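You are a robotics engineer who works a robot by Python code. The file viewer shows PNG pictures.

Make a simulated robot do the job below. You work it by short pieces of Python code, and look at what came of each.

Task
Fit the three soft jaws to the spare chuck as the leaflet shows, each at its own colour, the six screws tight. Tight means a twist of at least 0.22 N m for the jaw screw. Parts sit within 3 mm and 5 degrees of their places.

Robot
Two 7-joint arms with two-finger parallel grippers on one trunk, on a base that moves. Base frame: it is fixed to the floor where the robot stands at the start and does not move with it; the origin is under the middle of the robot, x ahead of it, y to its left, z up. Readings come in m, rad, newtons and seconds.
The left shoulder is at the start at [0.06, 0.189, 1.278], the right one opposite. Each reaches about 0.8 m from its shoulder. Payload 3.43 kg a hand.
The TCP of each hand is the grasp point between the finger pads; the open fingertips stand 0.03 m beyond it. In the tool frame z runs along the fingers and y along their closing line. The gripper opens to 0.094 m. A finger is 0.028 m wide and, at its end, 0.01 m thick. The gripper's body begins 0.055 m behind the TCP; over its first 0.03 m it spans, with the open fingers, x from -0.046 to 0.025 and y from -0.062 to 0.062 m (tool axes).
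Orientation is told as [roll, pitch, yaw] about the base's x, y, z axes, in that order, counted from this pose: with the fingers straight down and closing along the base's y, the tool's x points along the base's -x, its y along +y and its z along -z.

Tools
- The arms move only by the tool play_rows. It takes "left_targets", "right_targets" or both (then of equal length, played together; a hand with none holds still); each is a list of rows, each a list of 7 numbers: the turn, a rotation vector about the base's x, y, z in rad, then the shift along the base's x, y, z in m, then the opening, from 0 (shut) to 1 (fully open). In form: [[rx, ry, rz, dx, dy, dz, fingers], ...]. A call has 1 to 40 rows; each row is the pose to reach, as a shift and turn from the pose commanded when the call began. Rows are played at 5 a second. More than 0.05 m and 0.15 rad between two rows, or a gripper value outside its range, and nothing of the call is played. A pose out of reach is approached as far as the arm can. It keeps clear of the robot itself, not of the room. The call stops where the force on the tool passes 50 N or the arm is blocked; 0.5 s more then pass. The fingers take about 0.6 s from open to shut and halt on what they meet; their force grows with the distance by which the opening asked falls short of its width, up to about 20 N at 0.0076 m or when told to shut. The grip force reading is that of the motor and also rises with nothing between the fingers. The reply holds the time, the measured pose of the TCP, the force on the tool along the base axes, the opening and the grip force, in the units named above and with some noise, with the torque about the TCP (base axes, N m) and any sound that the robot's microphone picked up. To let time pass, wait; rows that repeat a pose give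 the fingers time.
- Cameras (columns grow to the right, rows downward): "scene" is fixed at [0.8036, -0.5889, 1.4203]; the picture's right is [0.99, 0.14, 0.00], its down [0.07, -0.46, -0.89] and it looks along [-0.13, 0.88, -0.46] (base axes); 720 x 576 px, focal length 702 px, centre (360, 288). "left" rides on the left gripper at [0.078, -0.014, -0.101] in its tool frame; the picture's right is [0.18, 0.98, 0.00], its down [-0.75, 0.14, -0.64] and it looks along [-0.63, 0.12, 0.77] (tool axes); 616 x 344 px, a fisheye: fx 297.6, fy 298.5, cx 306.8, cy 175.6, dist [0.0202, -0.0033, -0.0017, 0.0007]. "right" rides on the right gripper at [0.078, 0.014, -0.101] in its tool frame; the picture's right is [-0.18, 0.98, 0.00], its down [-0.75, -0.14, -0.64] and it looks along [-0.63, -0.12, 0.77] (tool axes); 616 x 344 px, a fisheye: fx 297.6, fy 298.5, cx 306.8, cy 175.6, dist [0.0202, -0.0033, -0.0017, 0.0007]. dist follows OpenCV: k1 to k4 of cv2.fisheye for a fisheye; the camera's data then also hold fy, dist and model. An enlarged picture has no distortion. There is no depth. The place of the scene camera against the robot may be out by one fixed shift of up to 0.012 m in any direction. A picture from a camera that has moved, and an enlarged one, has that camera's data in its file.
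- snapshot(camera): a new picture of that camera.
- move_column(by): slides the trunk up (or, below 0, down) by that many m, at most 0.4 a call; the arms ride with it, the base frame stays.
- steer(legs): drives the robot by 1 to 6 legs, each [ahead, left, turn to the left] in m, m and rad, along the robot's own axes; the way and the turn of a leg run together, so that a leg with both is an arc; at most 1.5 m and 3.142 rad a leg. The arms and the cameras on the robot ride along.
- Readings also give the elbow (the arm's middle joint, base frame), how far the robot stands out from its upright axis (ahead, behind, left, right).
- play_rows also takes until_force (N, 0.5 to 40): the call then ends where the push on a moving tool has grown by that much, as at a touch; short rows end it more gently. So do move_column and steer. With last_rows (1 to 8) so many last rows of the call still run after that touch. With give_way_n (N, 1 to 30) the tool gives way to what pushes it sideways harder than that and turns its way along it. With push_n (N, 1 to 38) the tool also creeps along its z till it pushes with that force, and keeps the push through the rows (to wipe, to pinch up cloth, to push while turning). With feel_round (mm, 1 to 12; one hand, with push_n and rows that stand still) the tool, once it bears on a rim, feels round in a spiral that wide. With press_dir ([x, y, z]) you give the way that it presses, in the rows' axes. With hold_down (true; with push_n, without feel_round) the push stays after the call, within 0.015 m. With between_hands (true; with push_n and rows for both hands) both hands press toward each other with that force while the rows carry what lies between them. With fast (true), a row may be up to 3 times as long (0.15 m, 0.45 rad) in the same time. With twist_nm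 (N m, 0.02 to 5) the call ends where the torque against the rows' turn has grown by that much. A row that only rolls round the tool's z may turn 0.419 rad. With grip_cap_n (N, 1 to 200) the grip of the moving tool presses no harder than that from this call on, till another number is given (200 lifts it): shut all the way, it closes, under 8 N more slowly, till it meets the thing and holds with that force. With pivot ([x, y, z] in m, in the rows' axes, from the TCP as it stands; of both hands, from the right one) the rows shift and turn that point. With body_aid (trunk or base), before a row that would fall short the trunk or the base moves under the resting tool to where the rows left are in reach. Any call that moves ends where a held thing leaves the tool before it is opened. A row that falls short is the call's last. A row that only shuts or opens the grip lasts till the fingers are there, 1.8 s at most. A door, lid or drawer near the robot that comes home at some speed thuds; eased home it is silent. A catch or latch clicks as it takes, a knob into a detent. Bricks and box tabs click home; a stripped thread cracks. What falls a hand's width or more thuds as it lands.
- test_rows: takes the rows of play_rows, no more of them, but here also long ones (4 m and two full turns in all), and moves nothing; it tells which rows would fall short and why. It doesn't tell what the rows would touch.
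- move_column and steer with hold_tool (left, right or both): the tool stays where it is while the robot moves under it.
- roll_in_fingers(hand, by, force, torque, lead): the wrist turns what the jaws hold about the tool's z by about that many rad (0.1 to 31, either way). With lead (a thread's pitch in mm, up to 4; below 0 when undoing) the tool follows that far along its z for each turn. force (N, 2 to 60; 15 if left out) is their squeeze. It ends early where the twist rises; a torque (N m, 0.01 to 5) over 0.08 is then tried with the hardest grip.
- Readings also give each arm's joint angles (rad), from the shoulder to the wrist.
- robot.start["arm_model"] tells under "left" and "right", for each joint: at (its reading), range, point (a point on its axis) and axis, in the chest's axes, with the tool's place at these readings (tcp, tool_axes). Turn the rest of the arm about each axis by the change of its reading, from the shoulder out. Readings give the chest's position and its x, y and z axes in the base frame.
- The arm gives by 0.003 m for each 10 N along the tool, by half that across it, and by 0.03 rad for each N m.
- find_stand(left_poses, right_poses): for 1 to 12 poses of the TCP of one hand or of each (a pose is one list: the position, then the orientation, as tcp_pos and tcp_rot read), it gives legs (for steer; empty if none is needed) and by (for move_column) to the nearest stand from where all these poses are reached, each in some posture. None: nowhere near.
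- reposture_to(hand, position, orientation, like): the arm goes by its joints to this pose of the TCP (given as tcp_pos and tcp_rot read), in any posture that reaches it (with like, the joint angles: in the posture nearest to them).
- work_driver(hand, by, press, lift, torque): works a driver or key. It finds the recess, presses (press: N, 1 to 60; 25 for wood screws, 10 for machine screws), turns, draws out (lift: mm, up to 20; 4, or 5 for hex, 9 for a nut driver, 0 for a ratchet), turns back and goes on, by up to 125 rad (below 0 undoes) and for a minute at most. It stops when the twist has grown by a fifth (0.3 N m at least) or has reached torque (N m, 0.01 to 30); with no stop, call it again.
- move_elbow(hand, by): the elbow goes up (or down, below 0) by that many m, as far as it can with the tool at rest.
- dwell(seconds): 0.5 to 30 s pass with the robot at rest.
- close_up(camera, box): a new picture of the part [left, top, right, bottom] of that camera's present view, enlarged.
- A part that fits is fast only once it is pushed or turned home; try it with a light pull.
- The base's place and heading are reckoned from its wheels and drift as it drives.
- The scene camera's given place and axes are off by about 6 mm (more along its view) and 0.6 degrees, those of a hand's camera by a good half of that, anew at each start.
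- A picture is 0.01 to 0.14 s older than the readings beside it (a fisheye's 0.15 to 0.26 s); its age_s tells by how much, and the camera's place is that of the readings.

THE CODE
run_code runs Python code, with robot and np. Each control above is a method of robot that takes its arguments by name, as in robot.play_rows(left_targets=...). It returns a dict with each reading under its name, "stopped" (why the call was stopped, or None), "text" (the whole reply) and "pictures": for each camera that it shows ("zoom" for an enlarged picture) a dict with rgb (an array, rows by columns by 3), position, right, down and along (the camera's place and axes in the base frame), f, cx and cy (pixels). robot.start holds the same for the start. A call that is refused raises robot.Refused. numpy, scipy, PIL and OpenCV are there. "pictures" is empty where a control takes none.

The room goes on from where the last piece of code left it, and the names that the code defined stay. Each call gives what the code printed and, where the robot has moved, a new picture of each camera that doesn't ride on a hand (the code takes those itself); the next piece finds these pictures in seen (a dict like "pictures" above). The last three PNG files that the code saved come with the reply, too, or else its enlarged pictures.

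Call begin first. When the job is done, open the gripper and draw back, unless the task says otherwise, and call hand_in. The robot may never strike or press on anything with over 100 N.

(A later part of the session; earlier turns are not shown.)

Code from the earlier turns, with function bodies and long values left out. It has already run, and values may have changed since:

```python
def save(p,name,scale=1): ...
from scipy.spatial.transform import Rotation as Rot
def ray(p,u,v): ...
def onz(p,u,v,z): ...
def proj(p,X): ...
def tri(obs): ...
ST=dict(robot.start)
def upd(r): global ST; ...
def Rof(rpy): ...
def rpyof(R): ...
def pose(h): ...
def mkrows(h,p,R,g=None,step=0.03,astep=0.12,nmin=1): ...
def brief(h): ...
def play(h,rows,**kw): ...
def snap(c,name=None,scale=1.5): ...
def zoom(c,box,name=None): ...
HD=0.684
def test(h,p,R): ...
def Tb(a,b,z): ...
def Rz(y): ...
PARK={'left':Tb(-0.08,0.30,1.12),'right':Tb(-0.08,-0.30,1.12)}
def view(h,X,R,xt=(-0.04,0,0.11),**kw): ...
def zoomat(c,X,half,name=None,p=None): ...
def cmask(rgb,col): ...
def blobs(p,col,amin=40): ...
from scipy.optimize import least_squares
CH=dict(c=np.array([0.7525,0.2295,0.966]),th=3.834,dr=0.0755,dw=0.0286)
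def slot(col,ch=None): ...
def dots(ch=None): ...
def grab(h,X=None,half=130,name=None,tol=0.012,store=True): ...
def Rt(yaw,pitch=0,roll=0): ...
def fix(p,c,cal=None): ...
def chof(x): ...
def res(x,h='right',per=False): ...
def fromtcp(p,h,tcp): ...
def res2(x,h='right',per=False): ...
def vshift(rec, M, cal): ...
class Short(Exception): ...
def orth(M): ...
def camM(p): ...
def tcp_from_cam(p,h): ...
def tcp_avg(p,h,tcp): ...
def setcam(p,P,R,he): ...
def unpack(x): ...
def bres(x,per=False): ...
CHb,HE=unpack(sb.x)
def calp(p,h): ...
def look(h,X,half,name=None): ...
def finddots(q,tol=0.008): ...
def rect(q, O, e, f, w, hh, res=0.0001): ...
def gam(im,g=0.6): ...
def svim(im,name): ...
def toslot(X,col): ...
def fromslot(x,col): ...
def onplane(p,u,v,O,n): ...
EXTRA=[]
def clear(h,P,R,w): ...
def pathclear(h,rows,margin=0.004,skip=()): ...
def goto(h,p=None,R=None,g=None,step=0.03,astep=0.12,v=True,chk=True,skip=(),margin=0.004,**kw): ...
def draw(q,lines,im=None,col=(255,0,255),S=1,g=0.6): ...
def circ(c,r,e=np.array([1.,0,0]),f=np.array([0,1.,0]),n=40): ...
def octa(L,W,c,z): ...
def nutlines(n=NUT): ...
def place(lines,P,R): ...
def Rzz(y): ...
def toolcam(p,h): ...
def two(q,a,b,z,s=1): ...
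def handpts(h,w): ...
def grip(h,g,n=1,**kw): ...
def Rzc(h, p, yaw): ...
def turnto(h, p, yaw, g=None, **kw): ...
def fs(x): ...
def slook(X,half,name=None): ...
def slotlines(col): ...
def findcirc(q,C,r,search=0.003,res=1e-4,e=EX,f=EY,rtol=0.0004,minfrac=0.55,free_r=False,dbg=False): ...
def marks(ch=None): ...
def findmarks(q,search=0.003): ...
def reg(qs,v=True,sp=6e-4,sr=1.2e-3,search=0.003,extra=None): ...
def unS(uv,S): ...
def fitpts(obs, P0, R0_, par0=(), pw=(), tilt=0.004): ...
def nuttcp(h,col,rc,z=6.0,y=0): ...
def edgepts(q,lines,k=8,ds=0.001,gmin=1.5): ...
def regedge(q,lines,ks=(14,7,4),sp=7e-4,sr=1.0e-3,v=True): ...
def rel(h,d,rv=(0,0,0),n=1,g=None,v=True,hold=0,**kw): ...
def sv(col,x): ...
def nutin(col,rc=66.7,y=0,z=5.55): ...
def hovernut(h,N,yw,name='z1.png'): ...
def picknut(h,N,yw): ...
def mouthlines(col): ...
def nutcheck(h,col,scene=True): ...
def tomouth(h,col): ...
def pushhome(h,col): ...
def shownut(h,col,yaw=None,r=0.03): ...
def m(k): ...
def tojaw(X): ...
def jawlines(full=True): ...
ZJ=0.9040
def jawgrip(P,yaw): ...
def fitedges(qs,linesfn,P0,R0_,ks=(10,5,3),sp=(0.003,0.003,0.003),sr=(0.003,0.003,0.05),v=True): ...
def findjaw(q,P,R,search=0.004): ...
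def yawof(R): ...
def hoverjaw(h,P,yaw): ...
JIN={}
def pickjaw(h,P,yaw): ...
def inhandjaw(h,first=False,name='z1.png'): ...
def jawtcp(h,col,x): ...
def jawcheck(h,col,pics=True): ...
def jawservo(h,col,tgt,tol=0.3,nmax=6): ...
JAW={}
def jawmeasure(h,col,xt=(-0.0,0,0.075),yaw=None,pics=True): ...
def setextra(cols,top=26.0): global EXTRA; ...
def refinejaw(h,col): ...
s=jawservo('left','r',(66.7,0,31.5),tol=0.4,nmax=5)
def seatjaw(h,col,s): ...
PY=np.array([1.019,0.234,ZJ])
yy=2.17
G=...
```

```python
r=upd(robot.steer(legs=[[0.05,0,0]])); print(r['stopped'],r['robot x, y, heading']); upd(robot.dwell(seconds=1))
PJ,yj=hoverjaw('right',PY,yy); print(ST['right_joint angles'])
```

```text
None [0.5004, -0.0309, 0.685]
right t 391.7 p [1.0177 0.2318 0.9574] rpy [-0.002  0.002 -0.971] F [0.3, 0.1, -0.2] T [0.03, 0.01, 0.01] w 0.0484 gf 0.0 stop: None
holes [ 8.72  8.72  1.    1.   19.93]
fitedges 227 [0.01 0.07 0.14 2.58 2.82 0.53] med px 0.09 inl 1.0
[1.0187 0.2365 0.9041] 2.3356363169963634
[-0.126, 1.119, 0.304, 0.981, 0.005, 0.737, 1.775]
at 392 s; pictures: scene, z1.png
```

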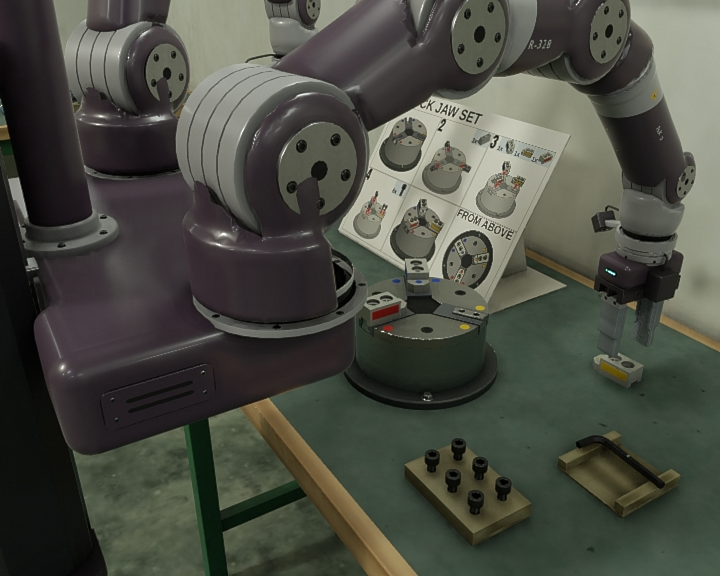

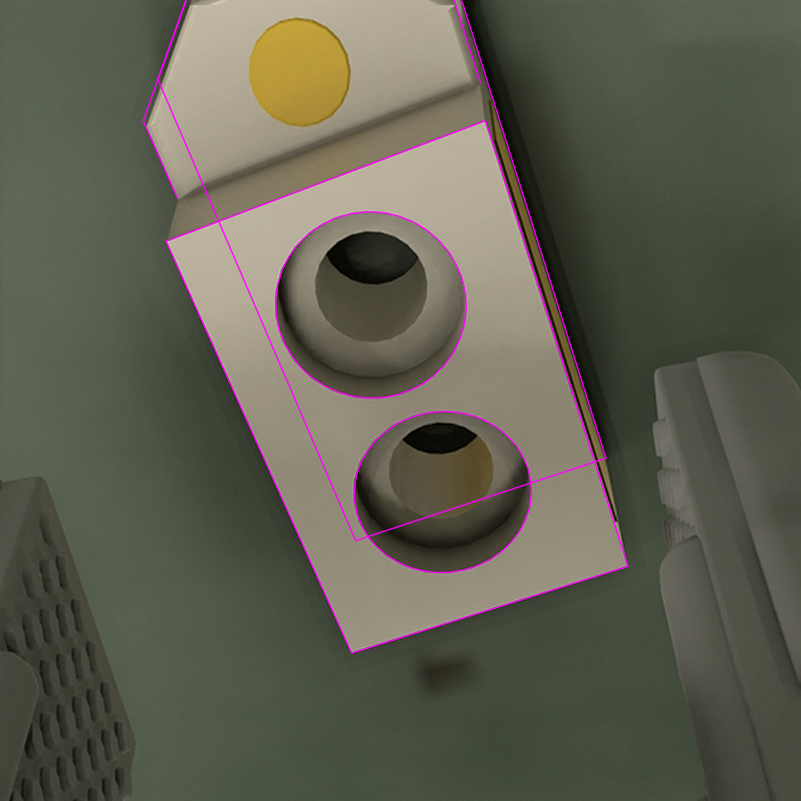

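```python
G,R=jawgrip(PJ,yj); goto('right',G+[0,0,0.035],R)
pickjaw('right',PJ,yj)
goto('right',[0.97,0.18,1.07],Rz(-0.5))
r=upd(robot.steer(legs=[[-0.065,0,0]])); print(r['stopped'],r['robot x, y, heading']); upd(robot.dwell(seconds=1))
def relocate(h,poses):
    recs=[]
    for xt,yaw in poses:
        view(h,CH['c'],Rz(yaw),xt,v=False); q=look(h,CH['c'],150); o=findmarks(q,0.006); recs.append((q,o)); print(len(o),end=' ')
    def f(x):
        ch=dict(CH,c=CH['c']+x[:3],th=CH['th']+x[3]); D={k:v[0] for k,v in marks(ch).items()}; out=[x[2:3]/2e-4]
        for i,(q,o) in enumerate(recs):
            d=x[4+6*i:10+6*i]; qq=setcam(q,q['tP']+d[:3],Rot.from_rotvec(d[3:]).as_matrix()@q['tR'],HE[h])
            out.append(d/np.array([5e-4]*3+[1e-3]*3))
            if o: out.append(((proj(qq,np.array([D[k] for k in o]))-np.array(list(o.values())))/0.15).ravel())
        return np.concatenate(out)
    s=least_squares(f,np.zeros(4+6*len(recs)),x_scale=0.001); print('shift',s.x[:4],'rms',np.sqrt(np.mean(s.fun**2))); return s.x[:4]
sh=relocate('right',[((-0.03,0,0.13),-0.35),((0.0,0.02,0.14),0.1),((0.0,-0.03,0.13),0.6),((0.01,0,0.12),1.1),((0.0,0,0.15),-0.35)])
```

```text
right t 393.2 p [1.021  0.2373 0.9568] rpy [-0.002  0.    -0.803] F [0.3, 0.7, -0.4] T [0.01, 0.02, 0.0] w 0.0484 gf 0.1 stop: None
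right t 395.1 p [1.0157 0.2371 0.9204] rpy [-0.001  0.002 -0.804] F [0.3, 1.0, 0.5] T [0.0, -0.01, -0.02] w 0.0484 gf 0.0 stop: None
right t 396.1 p [1.0156 0.2369 0.9202] rpy [ 0.001  0.004 -0.804] F [0.4, -0.5, 0.1] T [0.01, 0.02, -0.02] w 0.0298 gf 20.2 stop: None
right t 397.6 p [1.0162 0.2372 0.9516] rpy [ 0.001  0.004 -0.804] F [-0.6, 0.4, -0.8] T [0.04, 0.02, -0.02] w 0.0298 gf 19.9 stop: None
right t 398.2 p [1.0161 0.2372 0.9513] rpy [ 0.001  0.004 -0.804] F [0.1, 0.6, -0.6] T [0.02, -0.03, -0.02] w 0.0298 gf 19.5 stop: None
holes [ 8.71  8.7   0.97  0.88 19.96]
fitedges 218 [-0.13 -0.    0.19 -1.84 -1.17 -0.97] med px 0.12 inl 0.84
in hand [-3.6848  0.1816 16.1864] [-0.0018 -0.0012 -0.0011]
right t 399.6 p [0.9697 0.1823 1.0703] rpy [ 0.002 -0.003 -0.501] F [-0.5, -0.1, -0.3] T [-0.02, -0.02, 0.03] w 0.0298 gf 20.2 stop: None
None [0.4459, -0.0673, 0.682]
4 5 5 5 5 shift [ 0.      0.0003 -0.     -0.0007] rms 0.9012870218042932
at 415 s; pictures: scene, z1.png
```

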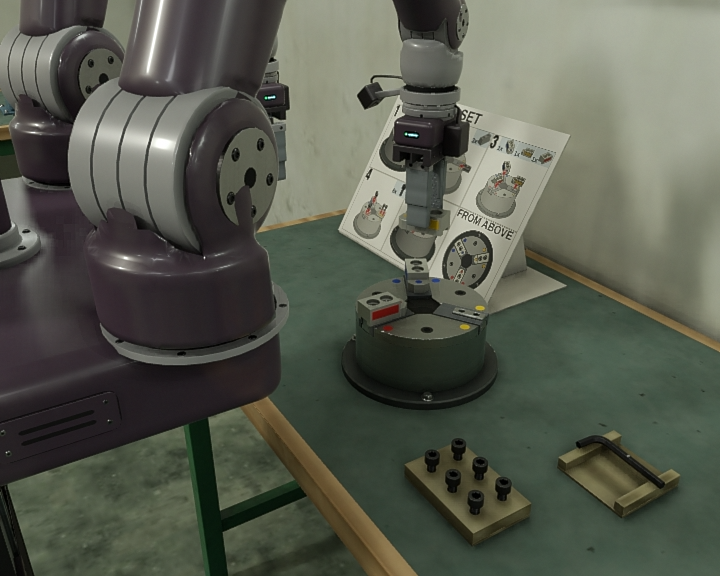

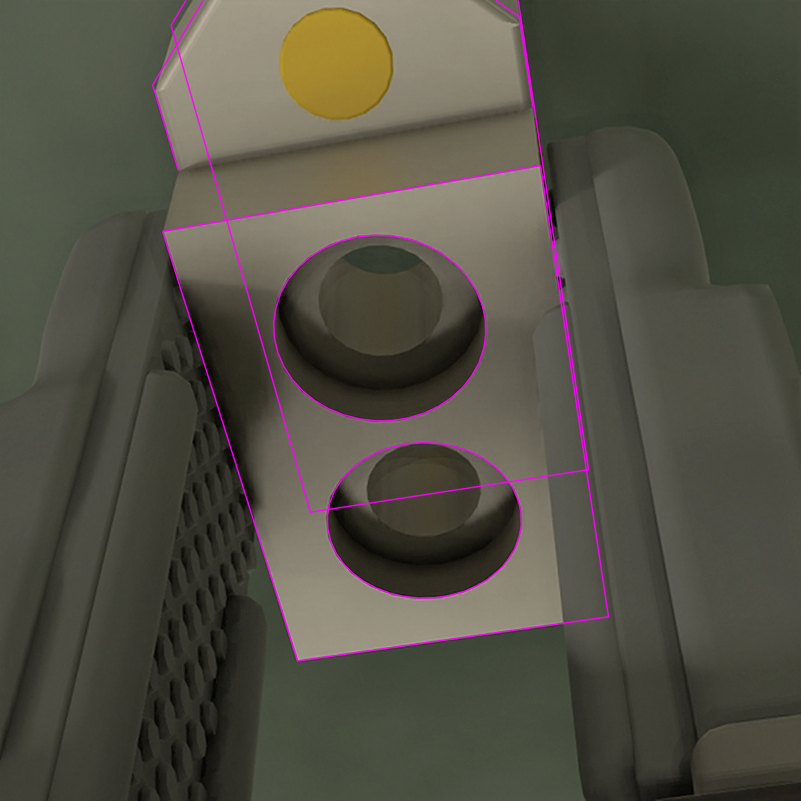

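```python
p,R=jawtcp('right','y',(66.7,0,25.75+45)); goto('right',p,R)
p,R=jawtcp('right','y',(66.7,0,25.75+8)); goto('right',p,R,step=0.008); upd(robot.dwell(seconds=0.6))
refinejaw('right','y')
s=jawservo('right','y',(66.7,0,31.5),tol=0.4,nmax=5)
jawcheck('right','y')
```

```text
right t 415.9 p [0.8113 0.2099 1.0599] rpy [ 0.005 -0.003 -0.349] F [-0.3, 1.1, -1.5] T [0.03, -0.02, -0.04] w 0.0298 gf 19.9 stop: None
right t 418.0 p [0.8112 0.2107 1.0225] rpy [-0.003  0.003 -0.358] F [-0.5, 0.5, -0.1] T [0.0, -0.04, 0.03] w 0.0298 gf 19.8 stop: None
reg [3, 0] [ 0.59 -0.97 -0.12  0.06 -0.39 -1.05] res 0.2
fitedges 287 [ 0.29 -0.14 -0.39 -1.65 -3.55 -0.34] med px 0.25 inl 0.82
fitedges 288 [ 0.   -0.   -0.01 -0.22 -0.2  -0.04] med px 0.27 inl 0.82
fitedges 288 [-0.    0.    0.    0.18 -0.18 -0.05] med px 0.26 inl 0.83
in hand [-4.0093  0.1496 16.5785] [-0.0016 -0.0054 -0.0006]
reg [3] [ 0.59 -0.96 -0.12  0.01 -0.34 -1.11] res 0.17
jaw in slot frame [68.01 -0.33 33.63] rot [-0.0022 -0.0027 -0.0048]
reg [3] [-0.04 -0.33 -0.37  0.1  -0.29 -0.71] res 0.16
jaw in slot frame [66.1  -0.75 31.9 ] rot [-0.0022 -0.0019 -0.0047]
reg [3] [ 0.91 -0.47  0.41  0.28 -0.36 -1.99] res 0.26
jaw in slot frame [66.84 -0.6  30.56] rot [-0.0029 -0.0022  0.0044]
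reg [3] [ 1.   -1.04 -0.03  0.14 -0.56 -1.88] res 0.28
jaw in slot frame [66.96  0.38 31.3 ] rot [ 0.0038 -0.0004  0.0043]
reg [3] [ 1.   -1.04 -0.03  0.15 -0.6  -1.85] res 0.29
jaw in slot frame [66.97  0.38 31.3 ] rot [ 0.0038 -0.0005  0.0043]
at 422 s; pictures: scene, z3.png, z1.png, z2.png
```

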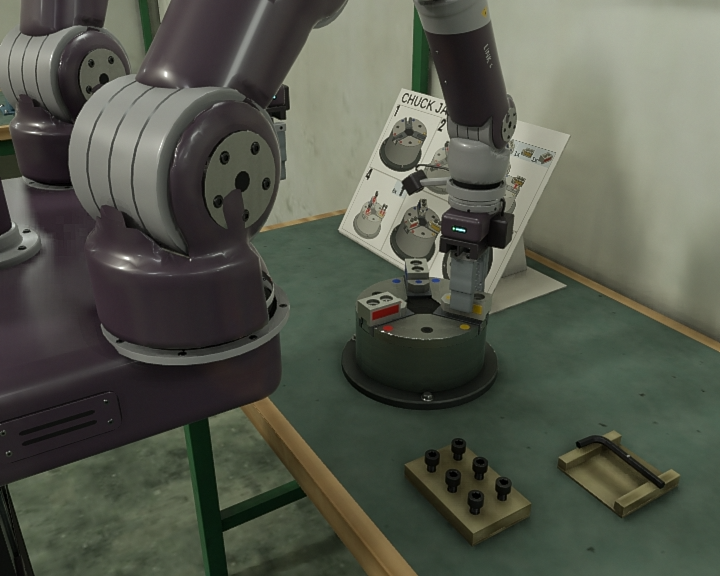

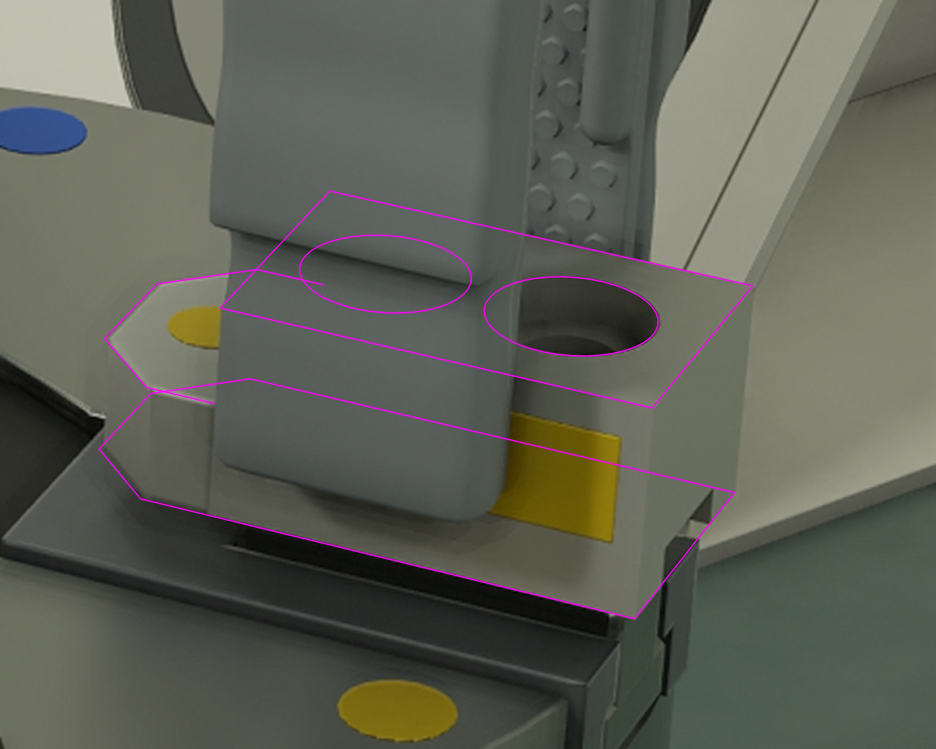

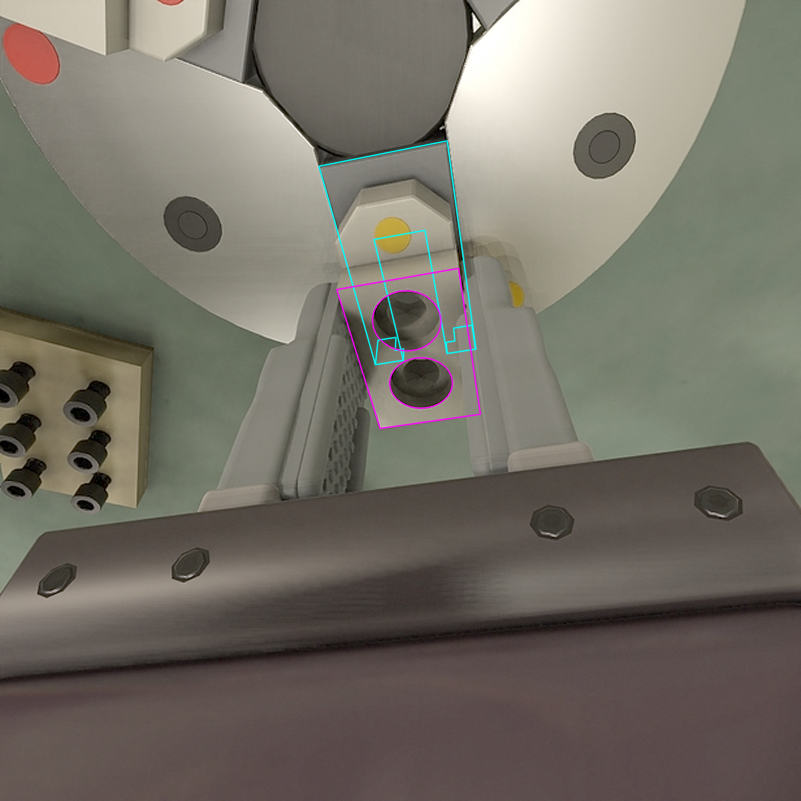

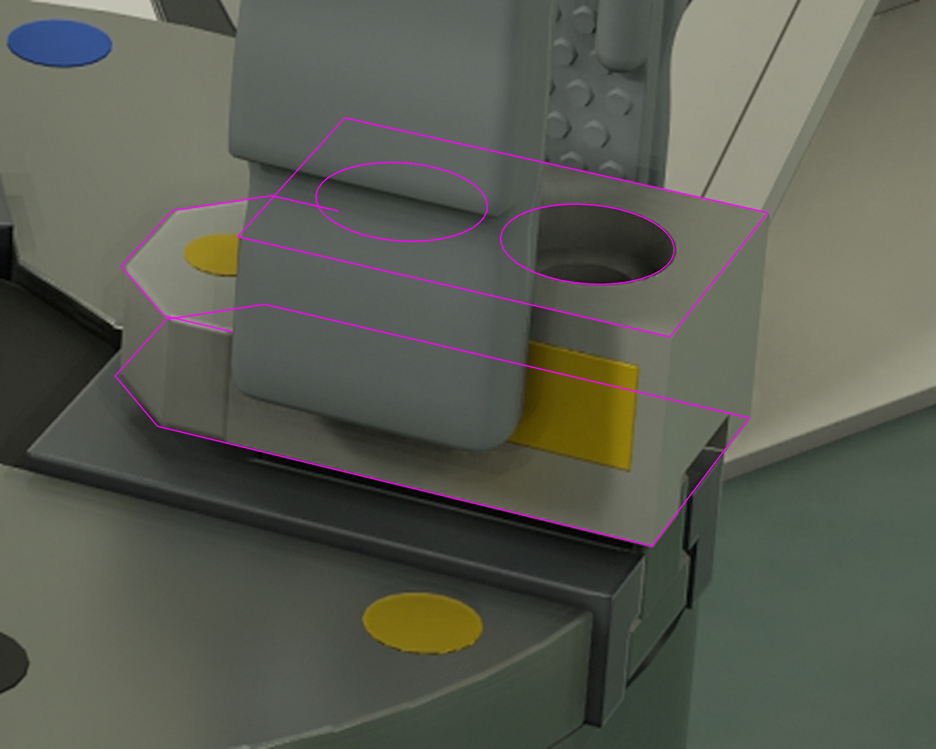

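```python
seatjaw('right','y',s)
setextra('bry')
```

```text
right t 423.5 p [0.81   0.2108 1.0156] rpy [ 0.002  0.007 -0.348] F [-0.3, -0.3, -0.6] T [0.02, 0.01, 0.03] w 0.0298 gf 19.9 stop: None
reg [3] [ 0.46 -0.39  0.78  0.29 -0.4  -1.03] res 0.38
jaw in slot frame [66.61 -0.41 27.15] rot [ 0.0041 -0.0003  0.0043]
right t 425.2 p [0.8104 0.2105 1.0138] rpy [ 0.002  0.007 -0.348] F [0.1, 0.0, -0.2] T [-0.04, 0.02, 0.01] w 0.0298 gf 19.7 stop: None
reg [2] [ 1.22 -0.19  0.7   0.48 -0.31 -1.77] res 0.38
jaw in slot frame [67.43 -0.07 25.99] rot [ 0.0041 -0.0005  0.0046]
right t 426.0 p [0.8094 0.2114 1.0149] rpy [ 0.     0.007 -0.348] F [-0.8, 0.8, 0.0] T [-0.01, -0.01, 0.01] w 0.0429 gf 0.2 stop: None
right t 428.5 p [0.8104 0.2109 1.045 ] rpy [-0.001  0.006 -0.353] F [0.3, -0.9, -0.4] T [-0.02, 0.01, -0.01] w 0.0936 gf 0.0 stop: None
reg [3, 2] [ 0.56 -0.04  0.53 -0.11 -0.04 -0.19] res 0.62
holes [ 8.76  8.76  1.    1.   20.06]
fitedges 395 [ 0.01  0.03  0.16 -0.34  0.84 -0.87] med px 0.2 inl 0.99
y jaw at [67.39 -0.08 25.91] rot [ 0.0006 -0.0007  0.0036]
at 430 s; pictures: scene, z1.png, z2.png
```

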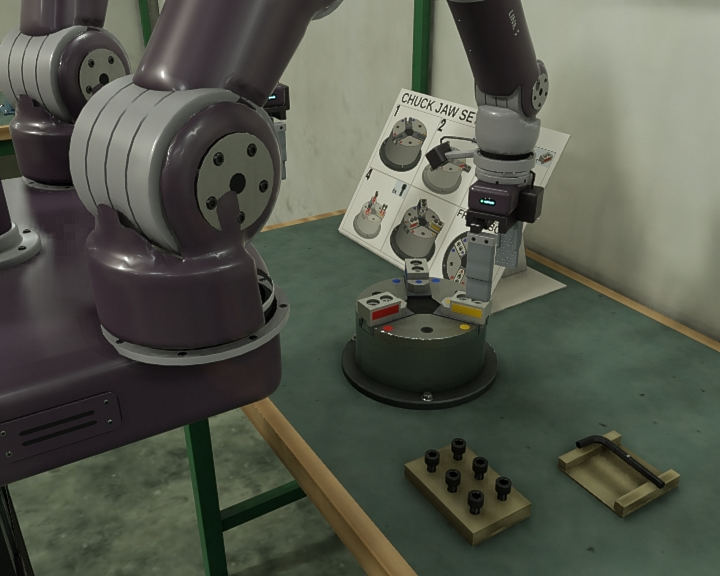

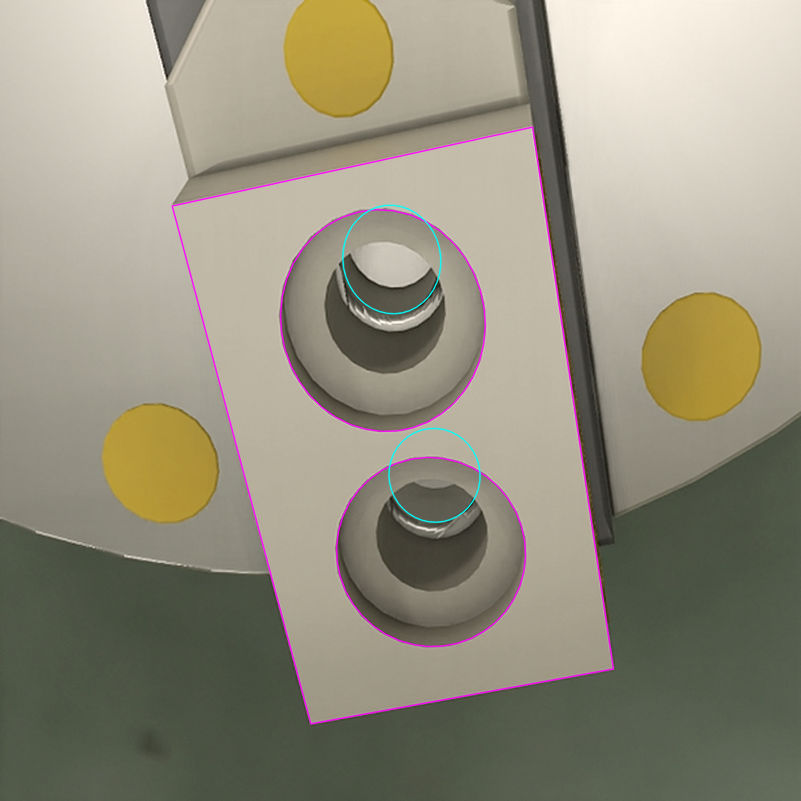

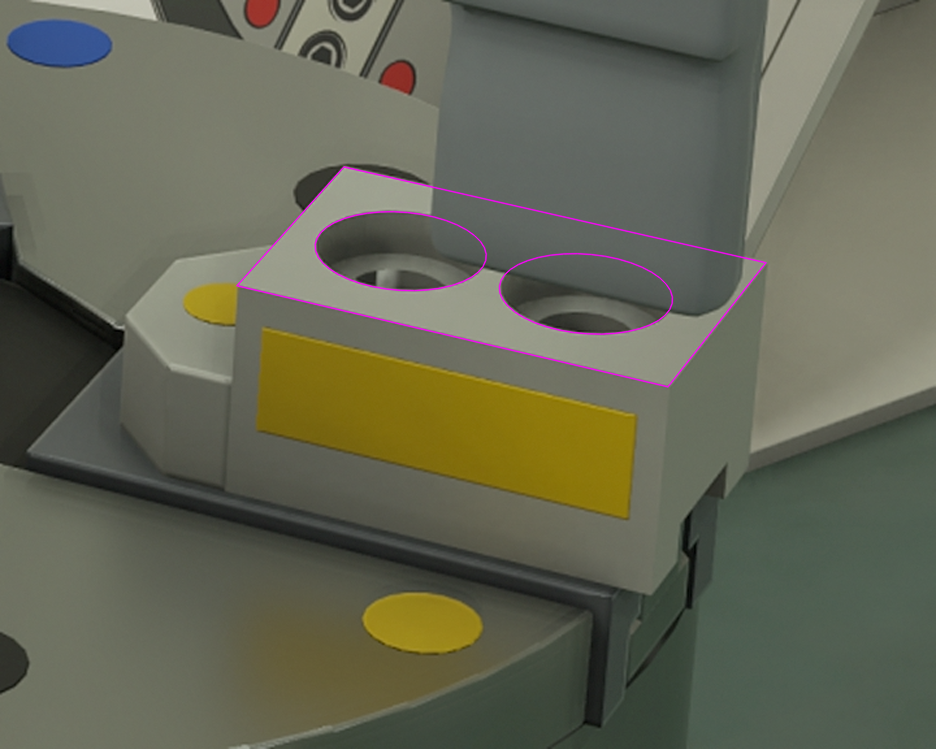

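```python
goto('right',pose('right')[0]+[0,0,0.03],v=False)
SB=np.array([0.82,-0.02,0.92])
turnto('right',[0.84,0.02,1.05],-0.9,v=False)
view('right',SB,Rz(-0.9),(0.0,0,0.10))
sa=look('right',SB,105); svim(draw(sa,[],S=1.4,g=0.55),'z1.png')
ss=slook(SB-[0,0,0.012],50); svim(draw(ss,[],S=1.4,g=0.6),'z2.png'); print(ST['right_joint angles'])
```

```text
right t 433.6 p [ 0.8187 -0.0204  1.0202] rpy [ 0.003  0.002 -0.904] F [0.4, 0.5, 0.0] T [0.02, 0.02, -0.01] w 0.0936 gf 0.2 stop: None
[0.023, 0.237, 0.791, 1.986, 0.0, 0.126, 1.562]
at 434 s; pictures: scene, z1.png, z2.png
```

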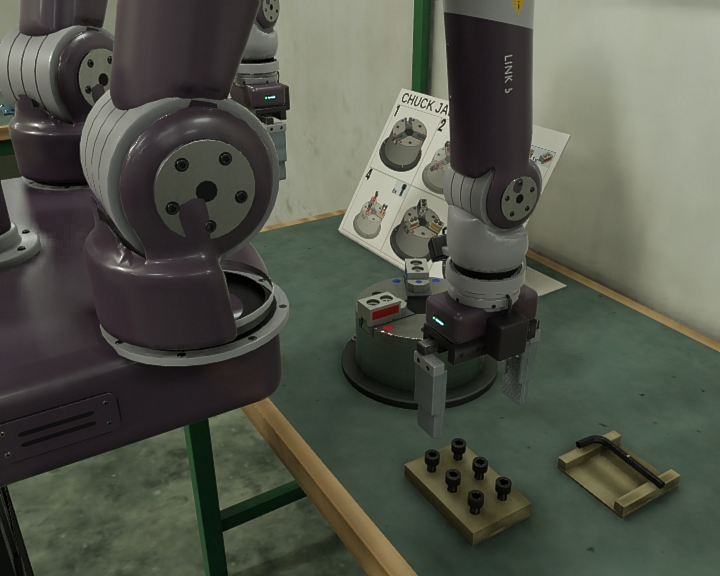

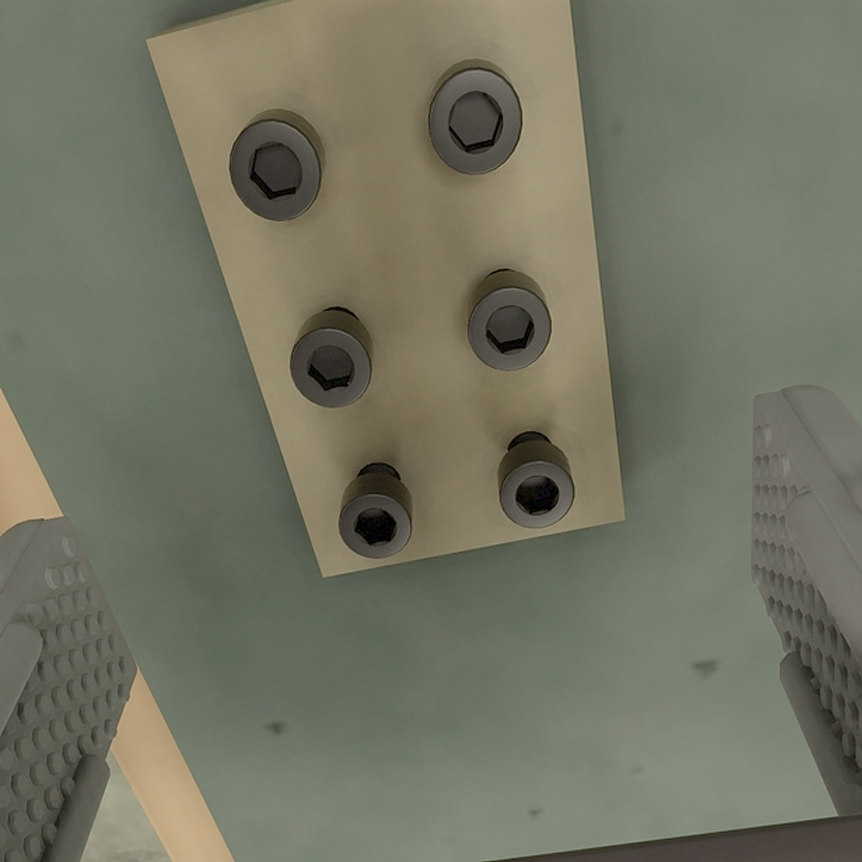

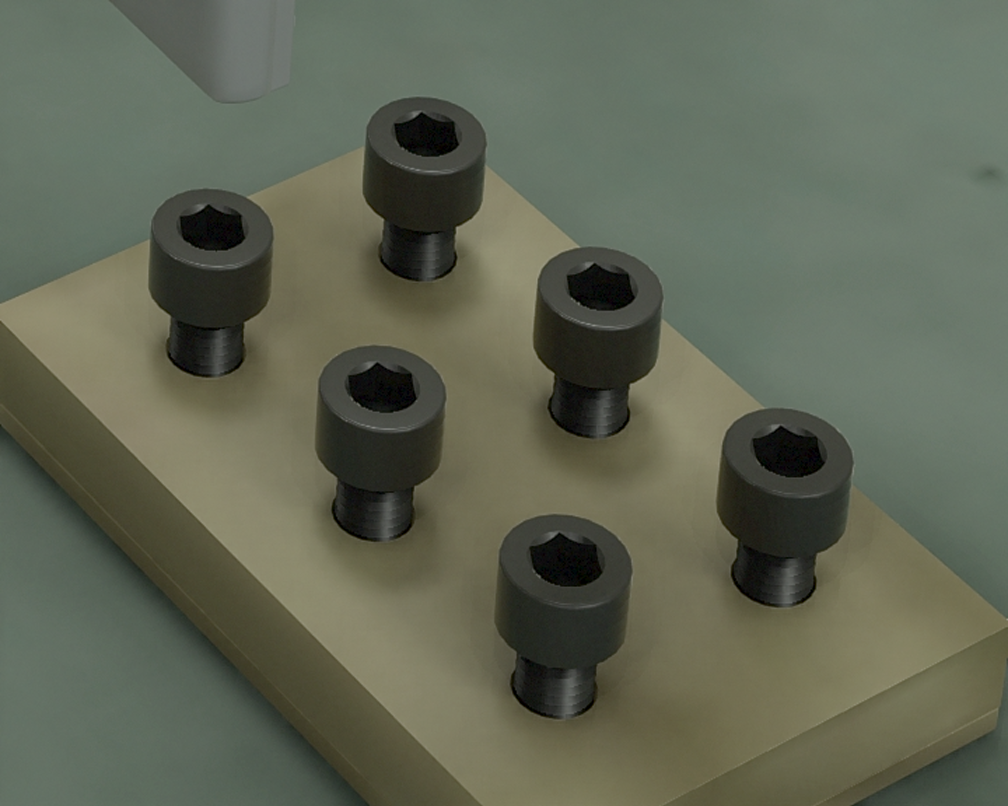

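```python
pairs=[((275,170),(211,225)),((475,121),(426,133)),((331,367),(382,384)),((509,329),(600,286)),((375,525),(565,557)),((537,494),(787,450))]
SC=[]
for a,b in pairs:
    X,er=tri([(sa,*unS(a,1.4)),(ss,*unS(b,1.4))]); SC.append(X); print(X,np.round(er[0]*1000,2),findcirc(sa,X,0.0077,free_r=True,rtol=0.0007))
SC=np.array(SC); print(np.linalg.norm(SC[0]-SC[1]),np.linalg.norm(SC[0]-SC[4])/2)
print('block corner',tri([(sa,*unS((624,520),1.4)),(ss,*unS((1010,622),1.4))]))
print('head bottom',onplane(ss,*unS((562,668),1.4),SC[4]-np.array([0,0.008,0]),np.array([0,1.,0])))
KP=np.array([0.995,0.03,0.90])
view('right',KP,Rz(0.5),(0.0,0,0.11))
ka=look('right',KP,105); svim(draw(ka,[],S=1.4,g=0.55),'z1.png')
ks=slook(KP-[0,0,0.005],56); svim(draw(ks,[],S=1.4,g=0.55),'z2.png')
```

```text
[ 0.78   -0.0024  0.9188] 0.31 (array([ 0.7798, -0.0026,  0.9188]), np.float64(0.008125465574977097), np.float64(0.75))
[0.8078 0.0206 0.9186] 0.42 (array([0.8076, 0.0202, 0.9186]), np.float64(0.007994871511767802), np.float64(0.6388888888888888))
[ 0.8032 -0.03    0.9187] 0.35 (array([ 0.8029, -0.0302,  0.9187]), np.float64(0.008138680817649182), np.float64(0.7083333333333334))
[ 0.8309 -0.0072  0.9185] 0.41 (array([ 0.8307, -0.0074,  0.9185]), np.float64(0.00800555677525145), np.float64(0.75))
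[ 0.8262 -0.0578  0.9185] 0.39 (array([ 0.826 , -0.0582,  0.9185]), np.float64(0.008026303958205895), np.float64(0.6944444444444444))
[ 0.854  -0.0349  0.9184] 0.34 (array([ 0.8538, -0.0351,  0.9184]), np.float64(0.008038788982505141), np.float64(0.8333333333333334))
0.036078717422691406 0.03606156913834885
block corner (array([ 0.8834, -0.0393,  0.8977]), [0.0003481757616584649, 0.0003481757616584932])
head bottom [ 0.827  -0.0658  0.9082]
right t 437.4 p [0.9957 0.0313 1.0114] rpy [0.003 0.003 0.498] F [-0.5, 0.3, 0.0] T [-0.01, 0.02, 0.0] w 0.0936 gf 0.1 stop: None
at 438 s; pictures: scene, z1.png, z2.png
```

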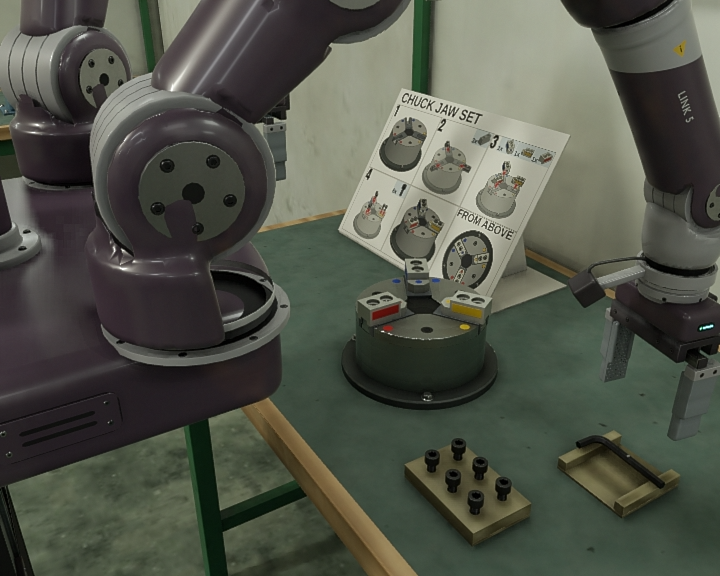

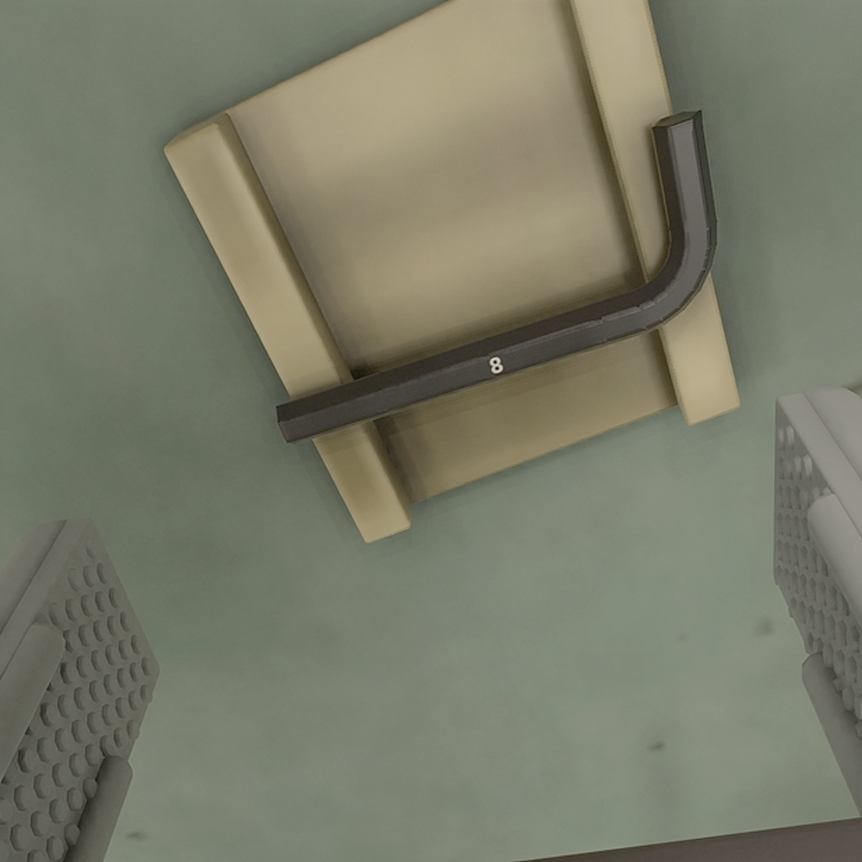

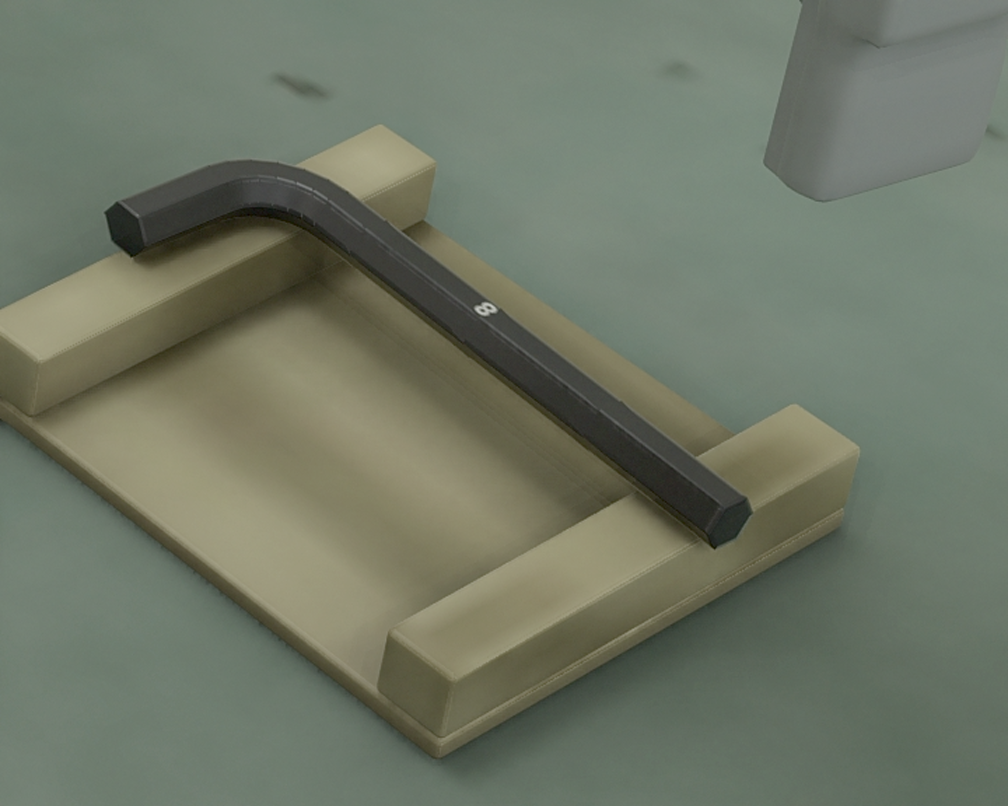

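```python
ZS=0.9186; SC[:,2]=ZS
EXTRA0=list(EXTRA)
def screwlines(L=25.5):
    Ls=[circ((0,0,0),7.6),circ((0,0,-10),8),circ((0,0,-10-L+1),5),circ((0,0,-10-L),4),circ((0,0,0),4.7)]
    return [l/1000 for l in Ls]
YG=-0.873
def hoverscrew(h,i,yaw=YG):
    turnto(h,[SC[i][0],SC[i][1],1.0],yaw,g=0.27,v=False); goto(h,SC[i]+[0,0,0.040],Rz(yaw),step=0.01); upd(robot.dwell(seconds=0.6))
    q=look(h,SC[i],32); c=findcirc(q,SC[i],0.0076,free_r=True,rtol=0.0005,minfrac=0.4); print(c)
    svim(draw(q,place(screwlines(),c[0] if c else SC[i],np.eye(3)),S=1.3,g=0.5),'z1.png'); return q
goto('right',pose('right')[0]+[0,0,0.01],v=False)
q=hoverscrew('right',1)
```

```text
right t 443.0 p [0.8062 0.02   0.9578] rpy [ 0.001 -0.005 -0.872] F [0.4, -0.4, -0.3] T [0.02, 0.01, 0.01] w 0.0256 gf 0.1 stop: None
(array([0.8086, 0.0206, 0.9186]), np.float64(0.008006957735757193), np.float64(0.5416666666666666))
at 444 s; pictures: scene, z1.png
```

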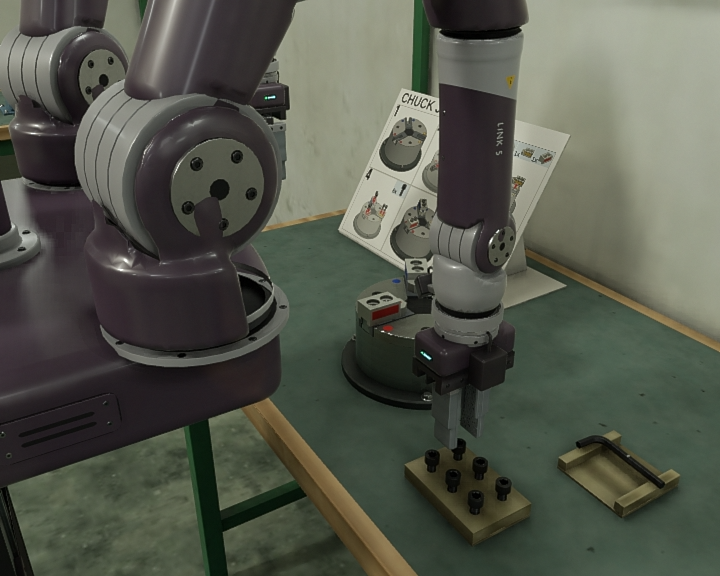

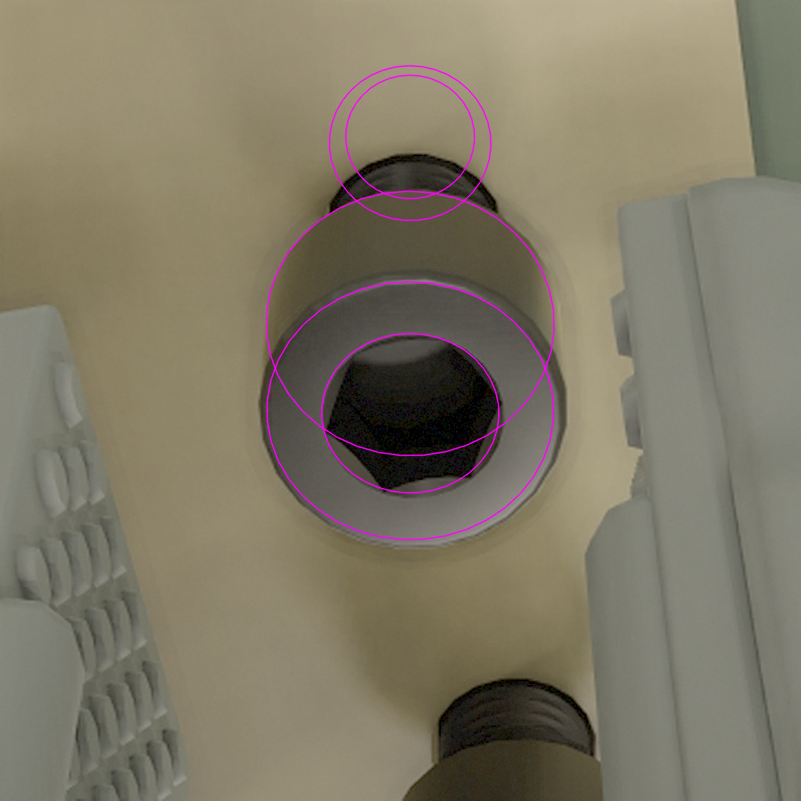

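```python
def headin(h,X,name=None,search=0.003):
    q=look(h,X,32); c=findcirc(q,X,0.008,search=search,free_r=True,rtol=0.0004,minfrac=0.33)
    if c is None:
        svim(draw(q,place(screwlines(),X,np.eye(3)),S=1.3,g=0.5),'z1.png'); raise Short('head not found')
    if name: svim(draw(q,place(screwlines(),c[0],np.eye(3)),S=1.3,g=0.5),name)
    xt=q['tR'].T@(c[0]-q['tP']); print('head in tool',np.round(xt*1000,2),'r',round(c[1]*1000,2),'frac',round(c[2],2)); return xt,q,c[0]
def pickscrew(h,i,depth=0.0062):
    xt,q,c=headin(h,SC[i]); tgt=np.array([0,0,0.030-depth])
    rel(h,q['tR']@(xt-tgt),n=5,until_force=4,v=False)
    if ST['stopped']: raise Short(ST['text'])
    for it in range(5):
        upd(robot.dwell(seconds=0.5)); xt,q,c=headin(h,c); d=xt-tgt
        if abs(d[0])<0.0003 and abs(d[1])<0.0006 and abs(d[2])<0.0009: break
        d[2]*=0.6; rel(h,q['tR']@d*0.85,n=2,v=False)
    grip(h,0.0,3)
    rel(h,[0,0,0.022],n=8,until_force=8)
    if ST['stopped']: raise Short(ST['text'])
    rel(h,[0,0,0.03],n=2); upd(robot.dwell(seconds=0.5))
    P,R=pose(h); xt,q,c=headin(h,P+R@tgt,'z1.png'); return xt
xt=pickscrew('right',1)
sn=slook(pose('right')[0]-[0,0,0.04],32); svim(draw(sn,[],S=1.3,g=0.5),'z2.png')
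```

```text
head in tool [-0.33  1.05 39.71] r 7.94 frac 0.6
head in tool [-0.11  0.24 24.45] r 7.95 frac 0.61
right t 446.7 p [0.8076 0.0205 0.9427] rpy [ 0.005  0.001 -0.872] F [-0.2, -0.2, 0.4] T [0.01, 0.0, 0.05] w 0.0157 gf 20.0 stop: None
right t 448.9 p [0.8079 0.0202 0.9645] rpy [ 0.005  0.003 -0.872] F [-0.5, 0.5, -0.2] T [0.01, -0.01, -0.03] w 0.0157 gf 20.1 stop: None
right t 449.8 p [0.8075 0.0199 0.994 ] rpy [ 0.005  0.003 -0.872] F [0.4, -0.2, -0.1] T [0.01, 0.01, 0.02] w 0.0157 gf 20.2 stop: None
head in tool [-0.27 -0.64 23.78] r 8.01 frac 0.33
at 450 s; pictures: scene, z1.png, z2.png
```

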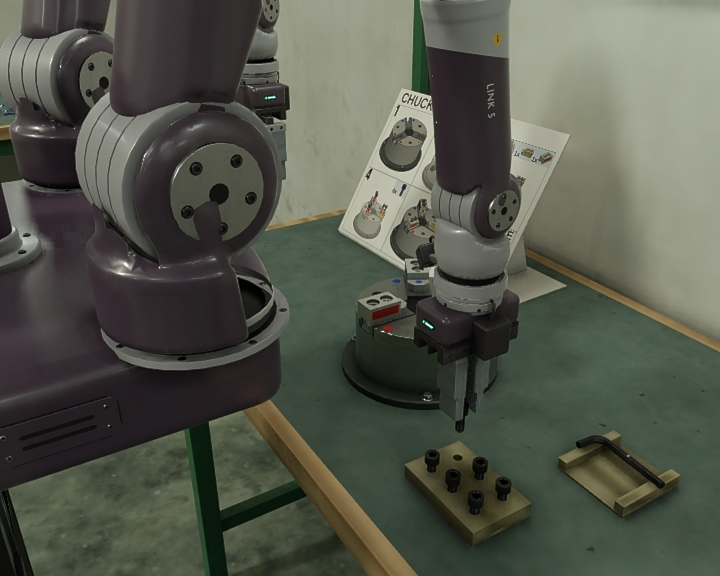

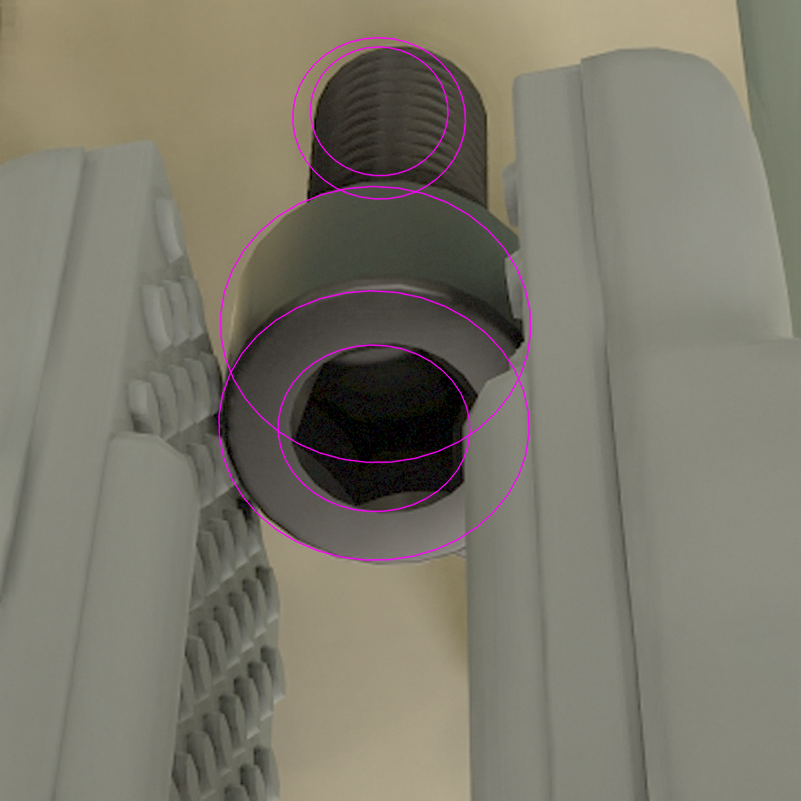

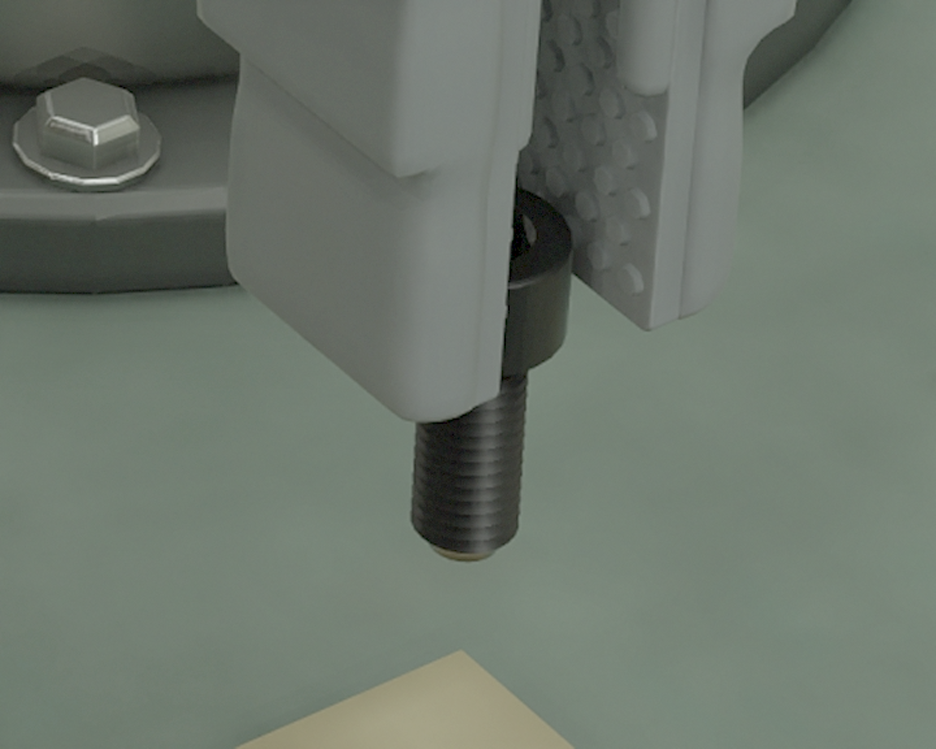

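```python
LS=25.5
def holepos(col,k):
    s,R=JAW[col]; return fromslot(s,col)+R@np.array([0.01*k,0,0])   # k=+1 inner, -1 outer
def sil(q,P,R,r,z0,z1):
    a=R[:,2]; out=[]; v=P+a*(z0+z1)/2000-q['position']; n=np.cross(a,v); n/=np.linalg.norm(n); n=R.T@n
    for s in (1,-1): out.append(np.array([s*r*n+[0,0,z0],s*r*n+[0,0,z1]])/1000)
    return out
def arc(q,P,R,r,z,near,half=1.2):
    v=R.T@(q['position']-P); a0=np.arctan2(v[1],v[0])+(0 if near else np.pi); a=a0+np.linspace(-half,half,16)
    return np.stack([r*np.cos(a),r*np.sin(a),np.full(16,z)],1)/1000
SIN={}
def screwfit(h,pics=True):
    P,R=pose(h); qa=look(h,P+R@[0.0,0,0.06],172); q=look(h,P+R@[0,0,0.036],36); qa,q=reg([qa,q])
    Ps=q['tP']+q['tR']@SIN[h][0]; Rs=q['tR']@SIN[h][1]; sn=slook(Ps-[0,0,0.024],22)
    qs=[q,sn]
    for it in range(2):
        L=[sil(q,Ps,Rs,5,-22,-32)+[arc(q,Ps,Rs,8,-0.3,False,0.9),arc(q,Ps,Rs,8,-9.7,True,0.8)], sil(sn,Ps,Rs,5,-16,-32)]
        Ps,Rs=fitedges(qs,lambda i:L[i],Ps,Rs,ks=(16,8,4) if it==0 else (6,3),sp=(0.0008,0.0008,0.0008),sr=(0.02,0.02,0.001),v=it==1)
    SIN[h]=(q['tR'].T@(Ps-q['tP']),q['tR'].T@Rs); tip=SIN[h][0]+SIN[h][1]@[0,0,-0.035]
    print('head in tool',np.round(SIN[h][0]*1000,2),'tip',np.round(tip*1000,2))
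    if pics:
        svim(draw(q,place(screwlines()+L[0],Ps,Rs),S=1.3,g=0.5),'z1.png'); svim(draw(sn,place(screwlines()+L[1],Ps,Rs),S=1.3,g=0.6),'z2.png')
    return Ps,Rs
YS=0.14
SIN['right']=(np.array([-0.0002,0,0.0240]),np.diag([1.,-1,-1]))
H=holepos('y',-1)
goto('right',[0.82,0.06,1.085],Rz(-0.4),v=False)
goto('right',H+[0,0,0.0595+0.025],Rz(YS),v=False); goto('right',H+[0,0,0.0595+0.006],Rz(YS),step=0.006); upd(robot.dwell(seconds=0.6))
Ps,Rs=screwfit('right'); print('tip-hole',(Ps+Rs@[0,0,-0.035]-H)*1000)
```

```text
right t 454.9 p [0.8236 0.2049 1.0654] rpy [-0.001 -0.003  0.14 ] F [0.8, 0.2, -0.7] T [-0.02, -0.02, 0.02] w 0.0157 gf 19.7 stop: None
reg [5, 0] [ 0.43 -1.38 -0.63 -0.4  -0.16 -1.27] res 0.42
fitedges 75 [-0.16  0.08  0.35 -2.65 -6.46 -0.  ] med px 0.25 inl 0.79
head in tool [ 0.48  0.01 22.76] tip [-0.28  0.56 57.74]
tip-hole [-0.0864 -1.9579  8.918 ]
at 456 s; pictures: scene, z1.png, z2.png
```

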